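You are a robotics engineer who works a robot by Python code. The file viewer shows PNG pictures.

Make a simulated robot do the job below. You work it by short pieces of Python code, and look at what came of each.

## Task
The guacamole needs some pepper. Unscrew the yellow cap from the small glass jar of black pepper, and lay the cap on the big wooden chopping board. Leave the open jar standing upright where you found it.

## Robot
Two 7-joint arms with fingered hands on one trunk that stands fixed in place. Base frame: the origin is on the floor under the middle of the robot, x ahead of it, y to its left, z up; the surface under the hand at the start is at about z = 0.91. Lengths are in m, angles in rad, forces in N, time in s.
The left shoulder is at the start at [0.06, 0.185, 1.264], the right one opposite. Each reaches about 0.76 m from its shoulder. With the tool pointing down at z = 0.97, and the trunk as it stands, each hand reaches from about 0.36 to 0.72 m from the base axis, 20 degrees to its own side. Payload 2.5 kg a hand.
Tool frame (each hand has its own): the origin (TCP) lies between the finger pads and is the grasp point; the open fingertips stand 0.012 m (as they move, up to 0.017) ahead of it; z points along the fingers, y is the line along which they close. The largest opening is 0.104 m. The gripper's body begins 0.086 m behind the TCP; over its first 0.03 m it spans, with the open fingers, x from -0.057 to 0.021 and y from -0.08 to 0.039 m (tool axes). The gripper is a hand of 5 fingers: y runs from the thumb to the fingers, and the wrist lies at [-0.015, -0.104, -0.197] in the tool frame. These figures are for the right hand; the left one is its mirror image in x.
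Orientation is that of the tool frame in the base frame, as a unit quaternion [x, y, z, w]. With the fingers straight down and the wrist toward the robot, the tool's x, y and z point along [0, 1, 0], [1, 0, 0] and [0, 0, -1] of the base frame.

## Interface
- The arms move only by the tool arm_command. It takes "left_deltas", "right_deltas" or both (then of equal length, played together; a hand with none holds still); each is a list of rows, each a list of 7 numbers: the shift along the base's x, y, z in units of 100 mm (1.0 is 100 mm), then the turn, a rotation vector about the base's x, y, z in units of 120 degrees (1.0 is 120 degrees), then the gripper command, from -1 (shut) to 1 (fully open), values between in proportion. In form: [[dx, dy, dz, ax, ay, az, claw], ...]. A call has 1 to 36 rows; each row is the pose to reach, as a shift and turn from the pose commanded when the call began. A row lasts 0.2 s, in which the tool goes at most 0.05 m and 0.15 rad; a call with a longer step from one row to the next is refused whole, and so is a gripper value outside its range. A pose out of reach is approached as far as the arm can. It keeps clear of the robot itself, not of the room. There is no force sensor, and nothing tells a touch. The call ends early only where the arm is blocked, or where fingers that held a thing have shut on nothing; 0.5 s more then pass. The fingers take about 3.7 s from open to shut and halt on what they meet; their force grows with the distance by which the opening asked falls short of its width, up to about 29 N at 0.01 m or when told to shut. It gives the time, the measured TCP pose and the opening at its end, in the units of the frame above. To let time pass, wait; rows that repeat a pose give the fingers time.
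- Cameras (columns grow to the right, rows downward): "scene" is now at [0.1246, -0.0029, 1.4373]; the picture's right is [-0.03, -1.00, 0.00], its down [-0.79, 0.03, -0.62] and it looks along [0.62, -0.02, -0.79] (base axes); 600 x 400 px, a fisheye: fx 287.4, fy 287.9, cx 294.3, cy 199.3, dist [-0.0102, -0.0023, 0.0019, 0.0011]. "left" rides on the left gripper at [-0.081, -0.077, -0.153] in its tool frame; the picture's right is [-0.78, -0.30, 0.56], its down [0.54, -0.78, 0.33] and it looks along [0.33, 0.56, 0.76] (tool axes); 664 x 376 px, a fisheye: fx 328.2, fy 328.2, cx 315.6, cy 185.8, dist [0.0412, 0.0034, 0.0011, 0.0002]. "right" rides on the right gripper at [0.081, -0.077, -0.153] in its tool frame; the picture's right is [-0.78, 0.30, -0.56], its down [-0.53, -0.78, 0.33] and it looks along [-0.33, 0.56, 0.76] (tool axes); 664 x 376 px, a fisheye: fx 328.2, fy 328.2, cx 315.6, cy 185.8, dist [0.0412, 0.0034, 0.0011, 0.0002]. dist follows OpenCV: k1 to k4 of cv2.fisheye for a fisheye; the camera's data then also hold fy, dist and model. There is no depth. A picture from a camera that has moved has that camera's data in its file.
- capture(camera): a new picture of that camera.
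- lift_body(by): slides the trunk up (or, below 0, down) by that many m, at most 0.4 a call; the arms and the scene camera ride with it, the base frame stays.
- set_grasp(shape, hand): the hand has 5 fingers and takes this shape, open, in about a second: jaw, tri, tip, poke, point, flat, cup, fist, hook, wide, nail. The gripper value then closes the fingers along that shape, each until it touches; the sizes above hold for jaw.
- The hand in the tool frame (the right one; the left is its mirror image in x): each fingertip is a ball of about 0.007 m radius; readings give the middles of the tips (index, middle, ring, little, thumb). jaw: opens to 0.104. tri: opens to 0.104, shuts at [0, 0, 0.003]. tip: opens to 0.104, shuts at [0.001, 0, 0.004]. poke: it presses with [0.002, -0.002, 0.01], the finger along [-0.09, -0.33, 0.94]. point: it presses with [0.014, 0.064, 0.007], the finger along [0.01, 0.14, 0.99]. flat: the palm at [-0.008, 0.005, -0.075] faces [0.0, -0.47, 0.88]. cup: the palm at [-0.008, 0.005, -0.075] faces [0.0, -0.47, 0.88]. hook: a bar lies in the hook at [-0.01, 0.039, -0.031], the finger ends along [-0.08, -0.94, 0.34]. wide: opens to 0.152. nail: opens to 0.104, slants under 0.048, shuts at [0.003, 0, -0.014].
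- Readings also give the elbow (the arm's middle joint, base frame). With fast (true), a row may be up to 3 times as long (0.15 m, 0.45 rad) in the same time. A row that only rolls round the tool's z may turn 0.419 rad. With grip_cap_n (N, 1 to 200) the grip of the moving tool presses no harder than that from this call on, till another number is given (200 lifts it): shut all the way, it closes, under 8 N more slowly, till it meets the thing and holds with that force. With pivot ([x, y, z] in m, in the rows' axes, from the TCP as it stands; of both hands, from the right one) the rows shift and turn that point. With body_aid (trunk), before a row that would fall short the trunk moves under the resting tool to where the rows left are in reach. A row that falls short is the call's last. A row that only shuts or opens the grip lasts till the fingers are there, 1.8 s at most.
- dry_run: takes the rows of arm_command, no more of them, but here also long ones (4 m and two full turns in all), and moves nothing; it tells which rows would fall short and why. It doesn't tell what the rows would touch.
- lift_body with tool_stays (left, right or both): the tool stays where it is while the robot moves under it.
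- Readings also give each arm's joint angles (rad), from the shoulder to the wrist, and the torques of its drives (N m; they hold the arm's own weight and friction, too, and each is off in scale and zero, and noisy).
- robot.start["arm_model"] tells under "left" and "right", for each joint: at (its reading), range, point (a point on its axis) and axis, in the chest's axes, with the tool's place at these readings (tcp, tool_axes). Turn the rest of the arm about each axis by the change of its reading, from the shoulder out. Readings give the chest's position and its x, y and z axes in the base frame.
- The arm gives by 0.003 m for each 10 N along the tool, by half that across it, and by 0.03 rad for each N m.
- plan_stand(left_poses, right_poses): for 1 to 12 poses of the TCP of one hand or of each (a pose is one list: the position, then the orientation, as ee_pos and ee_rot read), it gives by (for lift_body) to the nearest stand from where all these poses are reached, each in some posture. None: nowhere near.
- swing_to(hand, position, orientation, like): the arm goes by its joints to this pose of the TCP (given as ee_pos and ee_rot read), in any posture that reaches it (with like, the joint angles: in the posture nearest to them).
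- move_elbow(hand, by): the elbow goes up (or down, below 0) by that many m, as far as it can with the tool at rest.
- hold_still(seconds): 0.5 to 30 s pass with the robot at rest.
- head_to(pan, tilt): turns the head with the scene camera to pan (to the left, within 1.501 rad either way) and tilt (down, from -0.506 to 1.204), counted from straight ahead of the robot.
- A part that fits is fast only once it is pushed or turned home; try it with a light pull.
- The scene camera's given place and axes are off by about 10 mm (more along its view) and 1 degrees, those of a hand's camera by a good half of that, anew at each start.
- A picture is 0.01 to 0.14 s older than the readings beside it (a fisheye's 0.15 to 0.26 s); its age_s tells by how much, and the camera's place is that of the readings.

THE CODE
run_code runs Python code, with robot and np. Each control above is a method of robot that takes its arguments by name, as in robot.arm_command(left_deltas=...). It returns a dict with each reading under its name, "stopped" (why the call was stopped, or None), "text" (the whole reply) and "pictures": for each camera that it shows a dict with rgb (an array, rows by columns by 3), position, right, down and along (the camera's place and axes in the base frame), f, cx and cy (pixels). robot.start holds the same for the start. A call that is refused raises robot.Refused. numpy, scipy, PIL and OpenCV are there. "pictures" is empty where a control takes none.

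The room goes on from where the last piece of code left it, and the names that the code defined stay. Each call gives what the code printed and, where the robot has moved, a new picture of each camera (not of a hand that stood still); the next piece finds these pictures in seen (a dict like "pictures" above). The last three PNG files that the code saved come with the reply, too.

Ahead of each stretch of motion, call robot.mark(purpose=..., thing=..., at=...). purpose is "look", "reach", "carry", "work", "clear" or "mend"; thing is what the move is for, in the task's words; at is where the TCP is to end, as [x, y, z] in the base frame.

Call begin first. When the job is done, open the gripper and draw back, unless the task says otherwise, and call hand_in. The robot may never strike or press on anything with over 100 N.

Request:
begin()

```text
The code runs in /workdir/runs/start0.
time: 0.0
left_ee_pos: [0.3944, 0.3796, 1.2727]
left_ee_rot: [0.706, 0.708, 0.0, 0.0]
left_gripper_width: 0.1036
left_shape: jaw
left_fingertips: [[-0.0061, 0.0574, 0.0029], [0.0108, 0.0586, 0.0038], [0.0288, 0.0606, 0.0005], [0.0434, 0.0566, -0.0194], [0.0009, -0.0587, 0.0026]]
left_joint angles: [0.199, 1.873, 0.312, 1.74, 1.817, -1.381, 0.258]
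left_joint torques: [3.36, 4.42, 5.91, -2.09, -0.15, 0.79, -0.01]
left_elbow: [0.0624, 0.4417, 1.3517]
right_ee_pos: [0.4893, -0.0608, 1.2641]
right_ee_rot: [0.707, 0.707, 0.0, 0.0]
right_gripper_width: 0.1037
right_shape: jaw
right_fingertips: [[0.007, 0.0583, 0.0031], [-0.0117, 0.059, 0.0035], [-0.0284, 0.0589, -0.0002], [-0.0427, 0.057, -0.019], [0.0002, -0.0593, 0.002]]
right_joint angles: [1.833, 0.463, -1.185, 1.618, -1.909, 1.782, -2.089]
right_joint torques: [9.82, -0.03, 3.93, -0.44, -0.66, -0.38, -0.03]
right_elbow: [0.2992, -0.2875, 1.3377]
trunk travel left (down, up): [-0.659, 0.281]
chest position: [0.0009, 0.0006, 1.2642]
chest axes: [[1.0, 0.0, 0.0], [0.0, 1.0, 0.0], [0.0, 0.0, 1.0]]
head pan, tilt: [-0.035, 0.904]
at 0 s; pictures: scene, right, left
```

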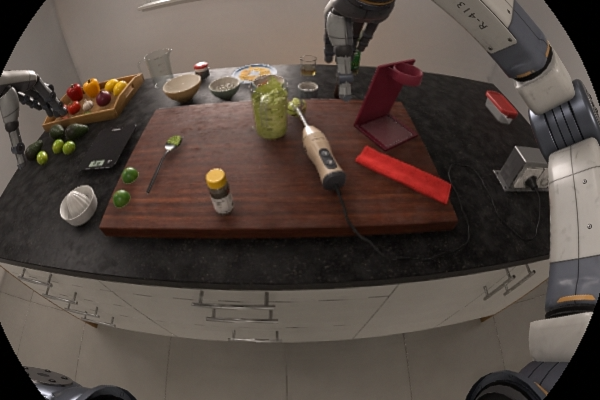

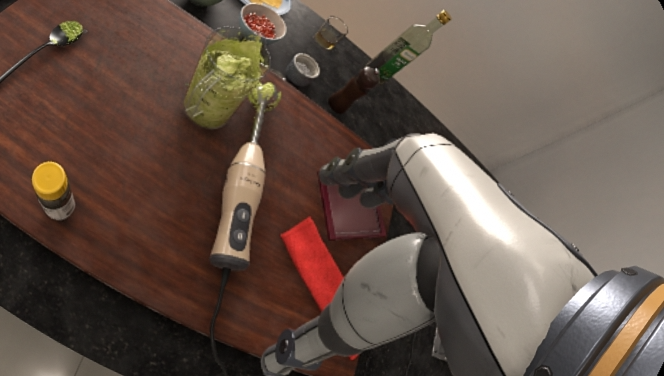

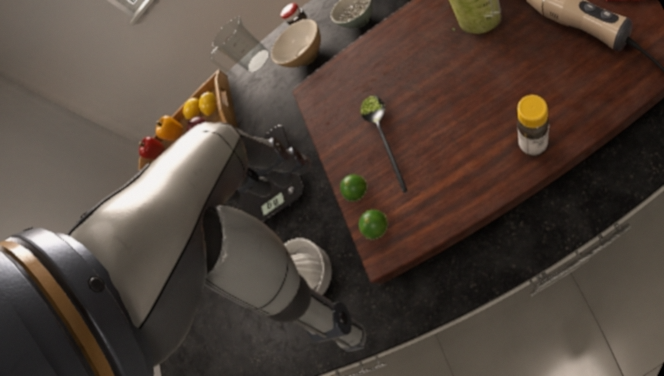

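```python
import cv2, json
from PIL import Image
S=robot.start
print(S.keys())
print(json.dumps(S['arm_model'],default=str))
for k,p in S['pictures'].items():
    print(k,{a:b for a,b in p.items() if a!='rgb'})
def crop(p,box,s,name):
    im=Image.fromarray(p['rgb']).crop(box); im=im.resize((im.width*s,im.height*s),Image.BICUBIC); im.save(name)
P=S['pictures']
crop(P['scene'],(190,155,250,225),12,'a.png')
crop(P['right'],(20,150,100,230),11,'b.png')
crop(P['left'],(495,85,575,165),11,'c.png')
```

```text
dict_keys(['stopped', 'text', 'time', 'left_ee_pos', 'left_ee_rot', 'left_gripper_width', 'left_shape', 'left_fingertips', 'left_joint angles', 'left_joint torques', 'left_elbow', 'right_ee_pos', 'right_ee_rot', 'right_gripper_width', 'right_shape', 'right_fingertips', 'right_joint angles', 'right_joint torques', 'right_elbow', 'trunk travel left (down, up)', 'chest position', 'chest axes', 'head pan, tilt', 'pictures', 'arm_model'])
{"left": {"at": [0.19897, 1.87221, 0.31241, 1.73957, 1.81671, -1.38056, 0.25918], "range": [[-1.15192, 2.96706], [-0.40143, 2.56563], [-2.56563, 2.56563], [0.03491, 2.51327], [-2.86234, 2.86234], [-2.00713, 2.00713], [-3.00197, 3.00197]], "point": [[0.06, 0.1262, 0.0], [0.06, 0.185, 0.0], [0.0552, 0.2623, 0.0236], [0.0616, 0.441, 0.0881], [0.136, 0.4387, 0.1304], [0.2902, 0.3944, 0.2047], [0.3233, 0.3944, 0.1607]], "axis": [[0.0, -1.0, 0.0], [0.9803, 0.0, 0.1977], [0.0587, -0.9549, -0.2911], [0.4809, 0.2826, -0.83], [-0.8723, 0.2503, -0.4201], [-0.2035, -0.9669, -0.1537], [-0.6017, -0.0004, 0.7988]], "slides": [false, false, false, false, false, false, false], "tcp": [0.3946, 0.3795, 0.0074], "tool_axes": [[-0.0013, 1.0, -0.0005], [1.0, 0.0013, -0.0002], [-0.0002, -0.0005, -1.0]]}, "right": {"at": [1.83312, 0.46234, -1.18473, 1.61705, -1.91009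, 1.78233, -2.08986], "range": [[-1.15192, 2.96706], [-0.40143, 2.56563], [-2.56563, 2.56563], [0.03491, 2.51327], [-2.86234, 2.86234], [-2.00713, 2.00713], [-3.00197, 3.00197]], "point": [[0.06, -0.1262, 0.0], [0.06, -0.185, 0.0], [0.13, -0.2211, 0.0188], [0.2994, -0.2889, 0.0721], [0.3387, -0.2264, 0.1154], [0.3848, -0.0763, 0.1967], [0.4179, -0.0763, 0.1527]], "axis": [[0.0, -1.0, 0.0], [0.2593, 0.0, -0.9658], [0.8644, -0.4461, 0.2321], [-0.4025, -0.3371, 0.8511], [0.2611, 0.8488, 0.4597], [-0.6934, 0.4962, -0.5225], [0.6018, 0.0, -0.7987]], "slides": [false, false, false, false, false, false, false], "tcp": [0.4893, -0.0613, -0.0006], "tool_axes": [[0.0001, 1.0, 0.0001], [1.0, -0.0001, 0.0], [0.0, 0.0001, -1.0]]}}
scene {'position': array([ 0.1246, -0.0029,  1.4373]), 'right': array([-0.0349, -0.9994,  0.    ]), 'down': array([-0.7852,  0.0274, -0.6186]), 'along': array([ 0.6182, -0.0216, -0.7857]), 'f': 287.4, 'cx': 294.3, 'cy': 199.3, 'fy': 287.9, 'dist': array([-0.0102, -0.0023,  0.0019,  0.0011]), 'model': 'fisheye', 'age_s': 0.206}
right {'position': array([0.4134, 0.021 , 1.4169]), 'right': array([ 0.2961, -0.777 ,  0.5555]), 'down': array([-0.7769, -0.5343, -0.3332]), 'along': array([ 0.5557, -0.3329, -0.7618]), 'f': 328.2, 'cx': 315.6, 'cy': 185.8, 'fy': 328.2, 'dist': array([0.0412, 0.0034, 0.0011, 0.0002]), 'model': 'fisheye', 'age_s': 0.216}
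left {'position': array([0.319 , 0.2983, 1.4239]), 'right': array([-0.2955, -0.7774, -0.5553]), 'down': array([-0.7779,  0.5332, -0.3325]), 'along': array([ 0.5546,  0.3337, -0.7622]), 'f': 328.2, 'cx': 315.6, 'cy': 185.8, 'fy': 328.2, 'dist': array([0.0412, 0.0034, 0.0011, 0.0002]), 'model': 'fisheye', 'age_s': 0.234}
at 0 s; pictures: a.png, b.png, c.png
```

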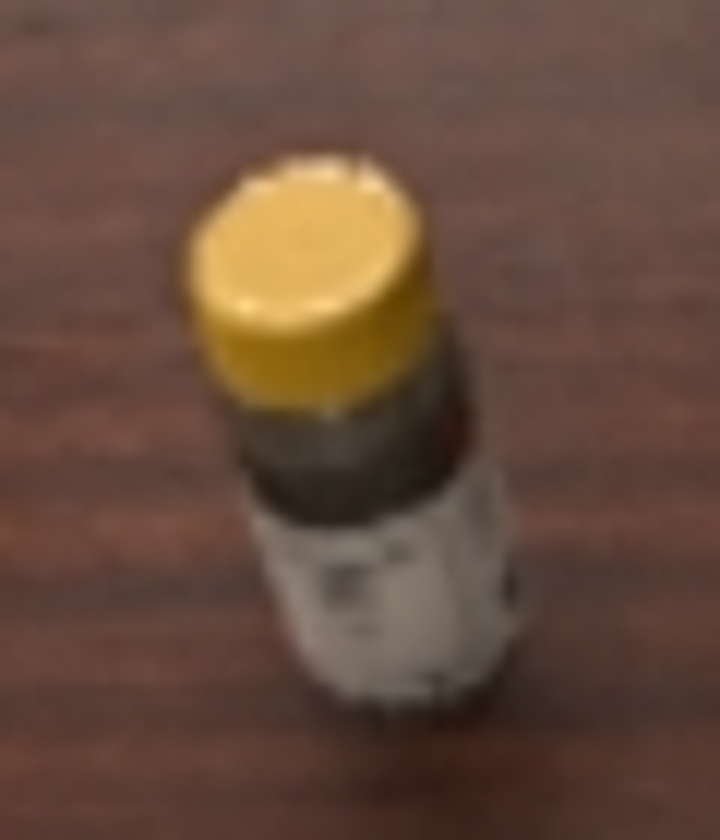

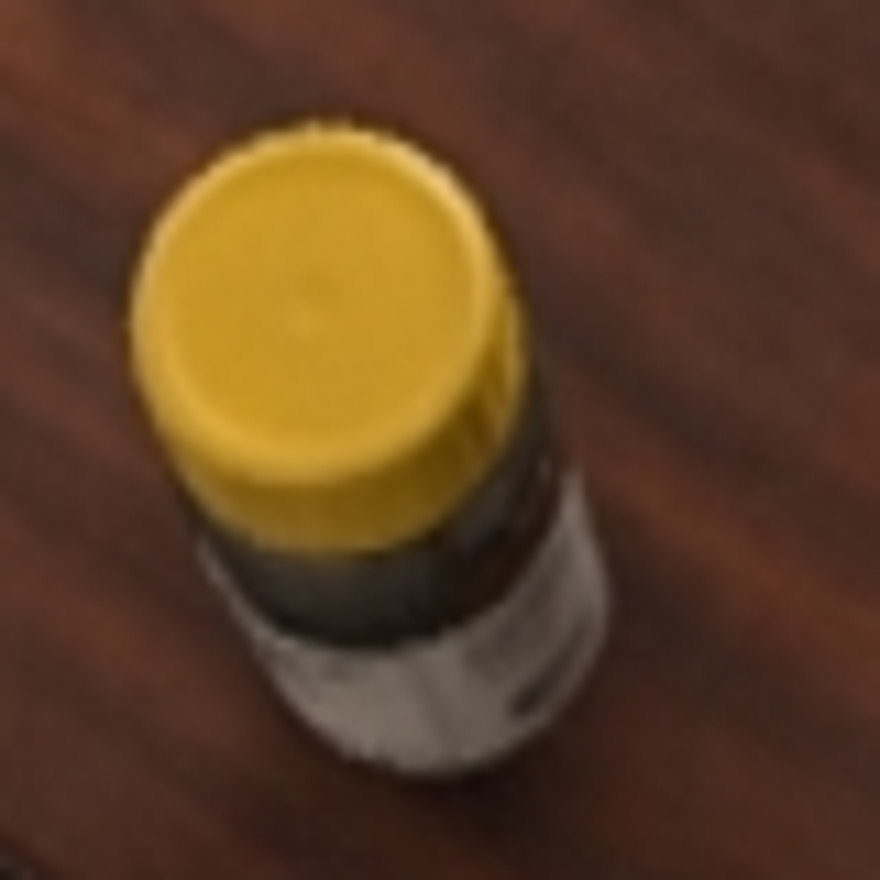

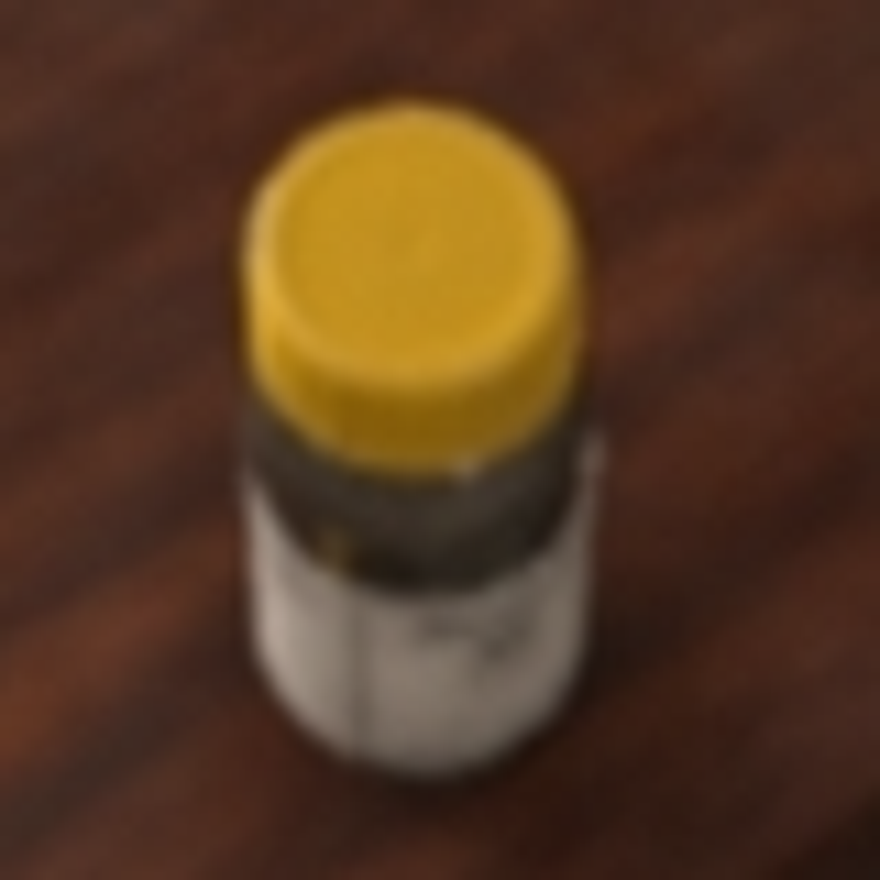

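```python
from scipy.spatial.transform import Rotation as R, Slerp
from scipy.optimize import least_squares
np.set_printoptions(precision=4,suppress=True)
def ray(p,u,v):
    x=(u-p['cx'])/p['f']; y=(v-p['cy'])/p['fy']; td=np.hypot(x,y); k=p['dist']; t=td
    for _ in range(20):
        t-= (t*(1+k[0]*t**2+k[1]*t**4+k[2]*t**6+k[3]*t**8)-td)/(1+3*k[0]*t**2+5*k[1]*t**4+7*k[2]*t**6+9*k[3]*t**8)
    d=np.sin(t)*(x*p['right']+y*p['down'])/max(td,1e-9)+np.cos(t)*p['along']
    return d/np.linalg.norm(d)
def proj(p,X):
    X=np.atleast_2d(X)-p['position']; x=X@p['right'];y=X@p['down'];z=X@p['along']; r=np.hypot(x,y); t=np.arctan2(r,z);k=p['dist']
    td=t*(1+k[0]*t**2+k[1]*t**4+k[2]*t**6+k[3]*t**8)
    return np.stack([p['cx']+p['f']*td*x/r,p['cy']+p['fy']*td*y/r],1)
def tri(obs):
    A=np.zeros((3,3));b=np.zeros(3)
    for p,(u,v) in obs:
        d=ray(p,u,v);M=np.eye(3)-np.outer(d,d);A+=M;b+=M@p['position']
    X=np.linalg.solve(A,b)
    return X,[ (proj(p,X)[0]-uv).round(1) for p,uv in obs]
def onz(p,u,v,z):
    d=ray(p,u,v); return p['position']+d*(z-p['position'][2])/d[2]
cs=(190+305/12-.5,155+243/12-.5); cr=(20+316/11-.5,150+306/11-.5); cl=(495+411/11-.5,85+247/11-.5)
print(tri([(P['scene'],cs),(P['right'],cr),(P['left'],cl)]))
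print(tri([(P['right'],cr),(P['left'],cl)]))
print(tri([(P['scene'],cs),(P['left'],cl)]))
print(tri([(P['scene'],cs),(P['right'],cr)]))
for k in P:
    crop(P[k],(0,0,P[k]['rgb'].shape[1],P[k]['rgb'].shape[0]),3,k+'.png')
```

```text
(array([0.5017, 0.1495, 1.0416]), [array([-5.7,  0.3]), array([ 8.9, -2.7]), array([6. , 2.3])])
(array([0.4975, 0.1556, 1.0512]), [array([ 1.4, -6. ]), array([4.4, 3.1])])
(array([0.5199, 0.1453, 1.0215]), [array([-0.2,  0.4]), array([-0.1, -0.6])])
(array([0.4893, 0.1412, 1.0576]), [array([-4.4, -0.9]), array([6.1, 5.1])])
at 0 s; pictures: scene.png, right.png, left.png
```

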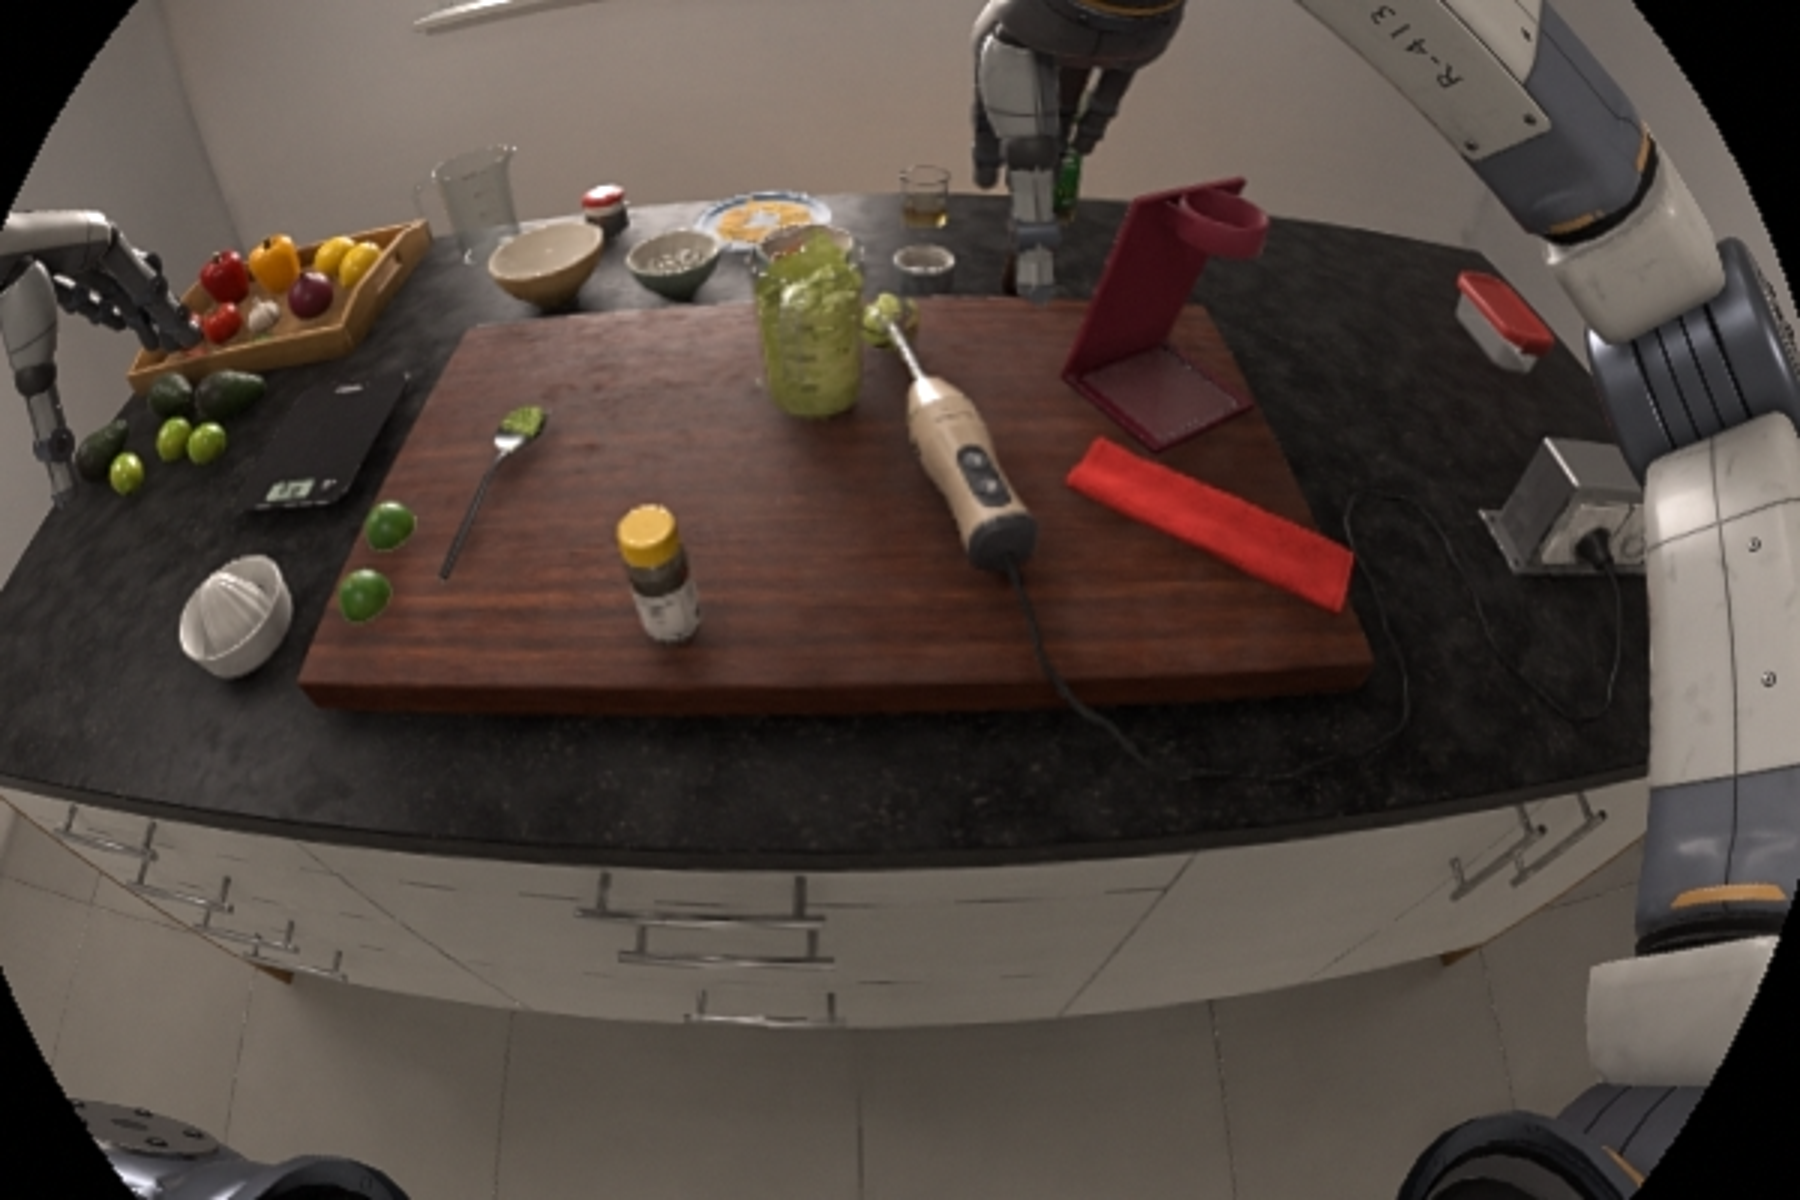

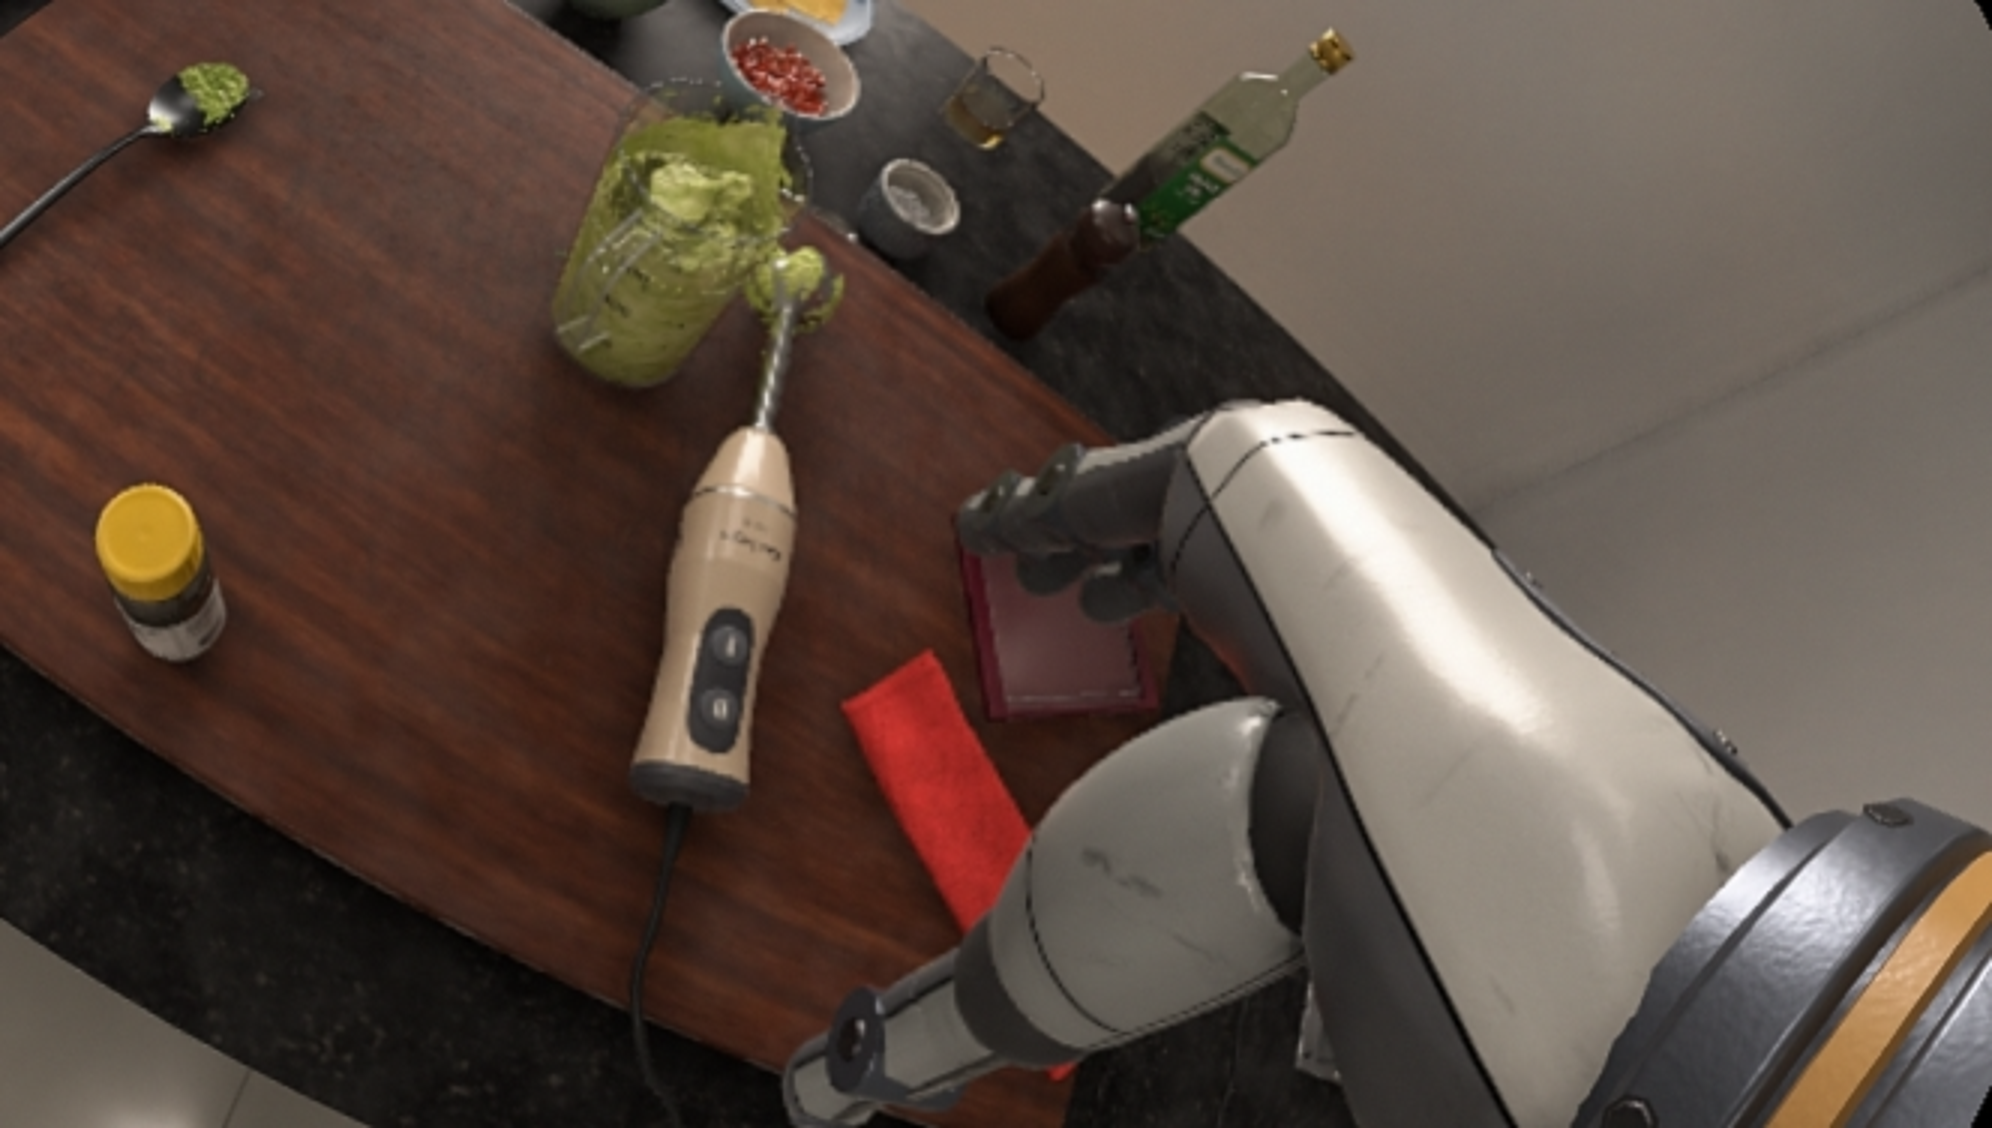

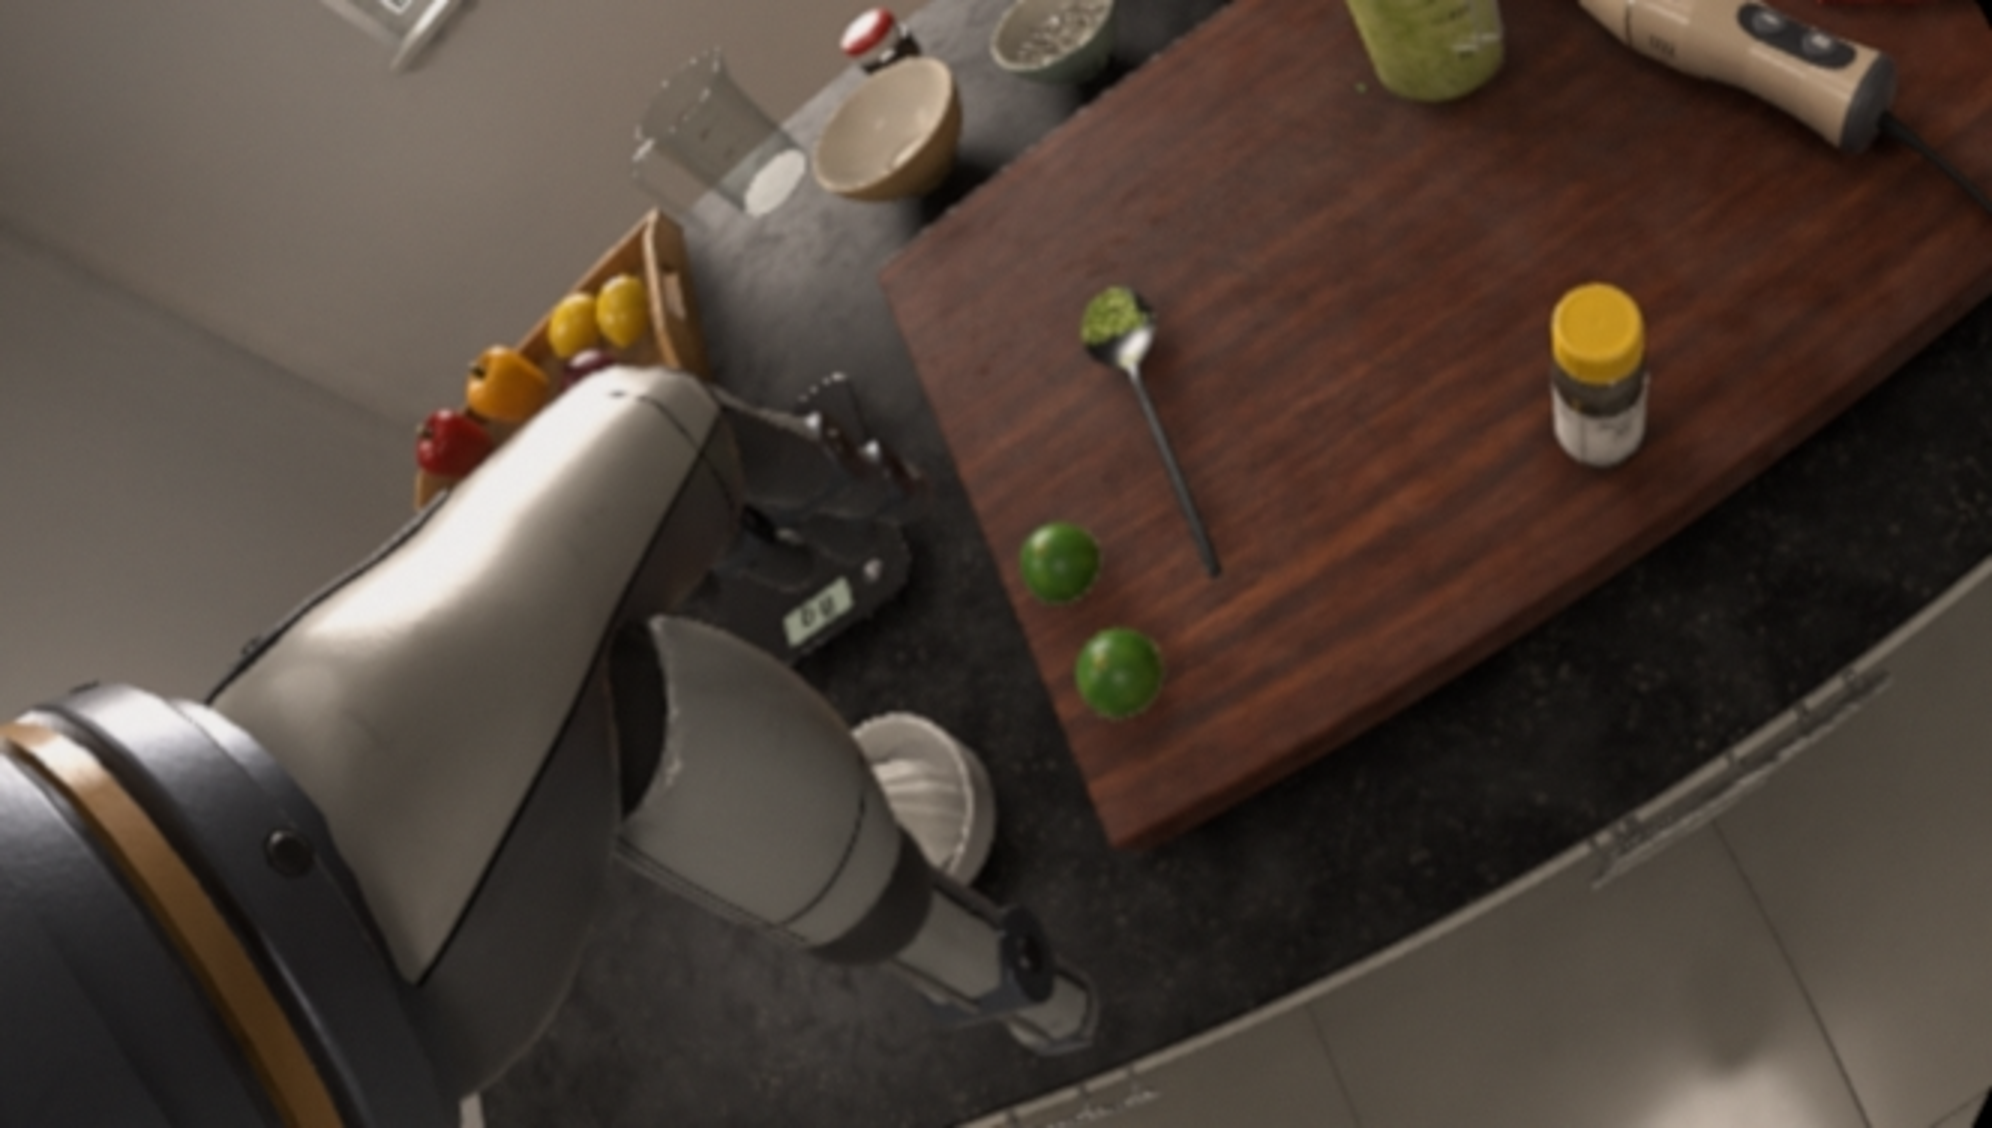

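```python
def t3(u,v): return (u/3-.5+1/6*0,v/3-.5)
pts={
'cap':dict(scene=cs,right=cr,left=cl),
'spoonend':dict(scene=t3(445,577),left=t3(1216,575)),
'bFL':dict(scene=t3(300,685),left=t3(1117,845)),
'bBL':dict(scene=t3(470,326),left=t3(880,274)),
'lime1':dict(scene=t3(390,525),left=t3(1060,563)),
'lime2':dict(scene=t3(364,595),left=t3(1119,672)),
'sguac':dict(scene=t3(524,421),left=t3(1113,315),right=t3(213,90)),
'sneck':dict(scene=t3(501,455),left=t3(1131,370),right=t3(150,128)),
'b1':dict(scene=t3(975,465),right=t3(730,645),left=t3(1768,24)),
'b2':dict(scene=t3(988,487),right=t3(719,707),left=t3(1818,44)),
'cord':dict(scene=t3(1011,563),right=t3(680,808),left=t3(1884,120)),
'cl1':dict(scene=t3(1100,437),right=t3(930,651)),
'cl2':dict(scene=t3(1067,483),right=t3(843,706)),
'st1':dict(scene=t3(1155,450),right=t3(990,720)),
'st2':dict(scene=t3(1254,404),right=t3(1160,708)),
'ram':dict(scene=t3(924,259),right=t3(920,196)),
'glass':dict(scene=t3(925,175),right=t3(1012,75)),
'bowl':dict(scene=t3(546,250),left=t3(885,127)),
'gbowl':dict(scene=t3(673,254),left=t3(1052,30)),
}
def corr(p,e):
    M=np.stack([p['right'],p['down'],p['along']],1); q=dict(p)
    q['position']=p['position']+M@e[:3]; M2=M@R.from_rotvec(e[3:]).as_matrix()
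    q['right'],q['down'],q['along']=M2.T; return q
cams=['scene','right','left']
names=list(pts)
X0=np.array([tri([(P[c],uv) for c,uv in pts[n].items()])[0] for n in names])
sig={'scene':np.array([.007,.007,.012,.012,.012,.012]),'right':np.array([.004,.004,.006,.007,.007,.007]),'left':np.array([.004,.004,.006,.007,.007,.007])}
def res(x):
    E={c:x[6*i:6*i+6] for i,c in enumerate(cams)}; X=dict(zip(names,x[18:].reshape(-1,3))); r=[]
    Q={c:corr(P[c],E[c]) for c in cams}
    for n in names:
        for c,uv in pts[n].items(): r+=list((proj(Q[c],X[n])[0]-uv)/(0.3 if n=='cap' else 0.8))
    for c in cams: r+=list(E[c]/sig[c])
    r+=[(X['bFL'][2]-X['bBL'][2])/.002,(X['cl1'][2]-.004-X['bFL'][2])/.004,(X['cl2'][2]-.004-X['bFL'][2])/.004,(X['st1'][2]-.004-X['bFL'][2])/.004]
    return np.array(r)
s=least_squares(res,np.r_[np.zeros(18),X0.ravel()],loss='soft_l1')
print(s.cost,s.x[:18].reshape(3,6))
C=np.linalg.inv(s.jac.T@s.jac); sd=np.sqrt(np.diag(C))
for n,x,d in zip(names,s.x[18:].reshape(-1,3),sd[18:].reshape(-1,3)): print(n,x,d)
print(res(s.x).round(1))
E={c:s.x[6*i:6*i+6] for i,c in enumerate(cams)}
Q={c:corr(P[c],E[c]) for c in cams}
def tips(S,h): return np.array(S[h+'_ee_pos'])+R.from_quat(S[h+'_ee_rot']).apply(S[h+'_fingertips'])
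for c in cams:
    im=cv2.resize(P[c]['rgb'],None,fx=3,fy=3,interpolation=cv2.INTER_CUBIC)
    for h in ['left','right']:
        for pp,col in ((P[c],(255,0,0)),(Q[c],(0,255,0))):
            for uv in proj(pp,tips(S,h)): cv2.circle(im,tuple(((uv+.5)*3).astype(int)),4,col,-1)
    Image.fromarray(im).save(c+'.png')
```

```text
11.896297393256715 [[-0.0094  0.0002 -0.0045  0.0041 -0.0071 -0.0062]
 [ 0.0015 -0.004   0.0067 -0.0036  0.0028  0.0076]
 [ 0.0034  0.0023 -0.0072 -0.0049 -0.0036  0.0016]]
cap [0.5011 0.1525 1.0446] [0.0079 0.0044 0.0128]
spoonend [0.5537 0.3645 0.9393] [0.0099 0.0079 0.0167]
bFL [0.4473 0.4796 0.9362] [0.0077 0.0109 0.0167]
bBL [0.9461 0.4792 0.936 ] [0.021  0.0117 0.0169]
lime1 [0.6119 0.4416 0.9459] [0.0119 0.0102 0.0173]
lime2 [0.5304 0.4359 0.9476] [0.0095 0.0097 0.0167]
sguac [0.7421 0.3381 0.9498] [0.0144 0.0077 0.0166]
sneck [0.6996 0.3476 0.9464] [0.0133 0.0079 0.0167]
b1 [ 0.6155 -0.077   0.9867] [0.0112 0.0075 0.0154]
b2 [ 0.5836 -0.0834  0.9916] [0.0103 0.0076 0.0151]
cord [ 0.5411 -0.0968  0.9567] [0.0094 0.0081 0.0163]
cl1 [ 0.7013 -0.2006  0.9399] [0.0141 0.0112 0.017 ]
cl2 [ 0.6405 -0.1607  0.9405] [0.0122 0.0099 0.0169]
st1 [ 0.6811 -0.2517  0.9423] [0.0136 0.0127 0.0171]
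st2 [ 0.7588 -0.3813  0.942 ] [0.0176 0.0183 0.019 ]
ram [ 1.0636 -0.0649  0.9197] [0.0384 0.0094 0.0271]
glass [ 1.2718 -0.0775  0.9441] [0.069  0.0119 0.0357]
bowl [1.086  0.4135 0.9543] [0.0305 0.0113 0.0205]
gbowl [1.0712 0.2443 0.9357] [0.0277 0.0071 0.02  ]
[-0.2  0.6  0.1 -0.3  0.2 -0.2 -0.   0.1 -0.  -0.1  0.1 -0.6  0.1  0.3
 -0.8  0.6  0.1 -0.8 -0.1  0.2 -0.  -0.1  0.1 -0.2 -0.   0.1 -0.  -0.9
  0.1  0.5  0.1  0.1  1.2 -1.4 -0.2  0.5 -0.2  0.2  0.6 -0.7 -0.3  0.4
 -0.4  0.1  0.7  0.1 -0.4 -0.2 -0.  -0.2 -0.8 -1.1  0.8  0.6 -0.2  0.8
 -1.   0.2  0.5  0.2 -0.1  0.1  0.1 -0.   0.5  0.5 -0.2 -0.4  0.8 -0.5
 -0.6 -0.1 -0.   0.   0.   0.  -0.4  0.1  0.3  0.1 -0.   0.1 -0.  -0.1
 -0.1  0.4 -0.1 -0.3 -1.3  0.  -0.4  0.3 -0.6 -0.5  0.4 -1.   1.1 -0.5
  0.4  1.1  0.8  0.6 -1.2 -0.7 -0.5  0.2  0.1 -0.1  0.1  0.5]
at 0 s; pictures: scene.png, right.png, left.png
```

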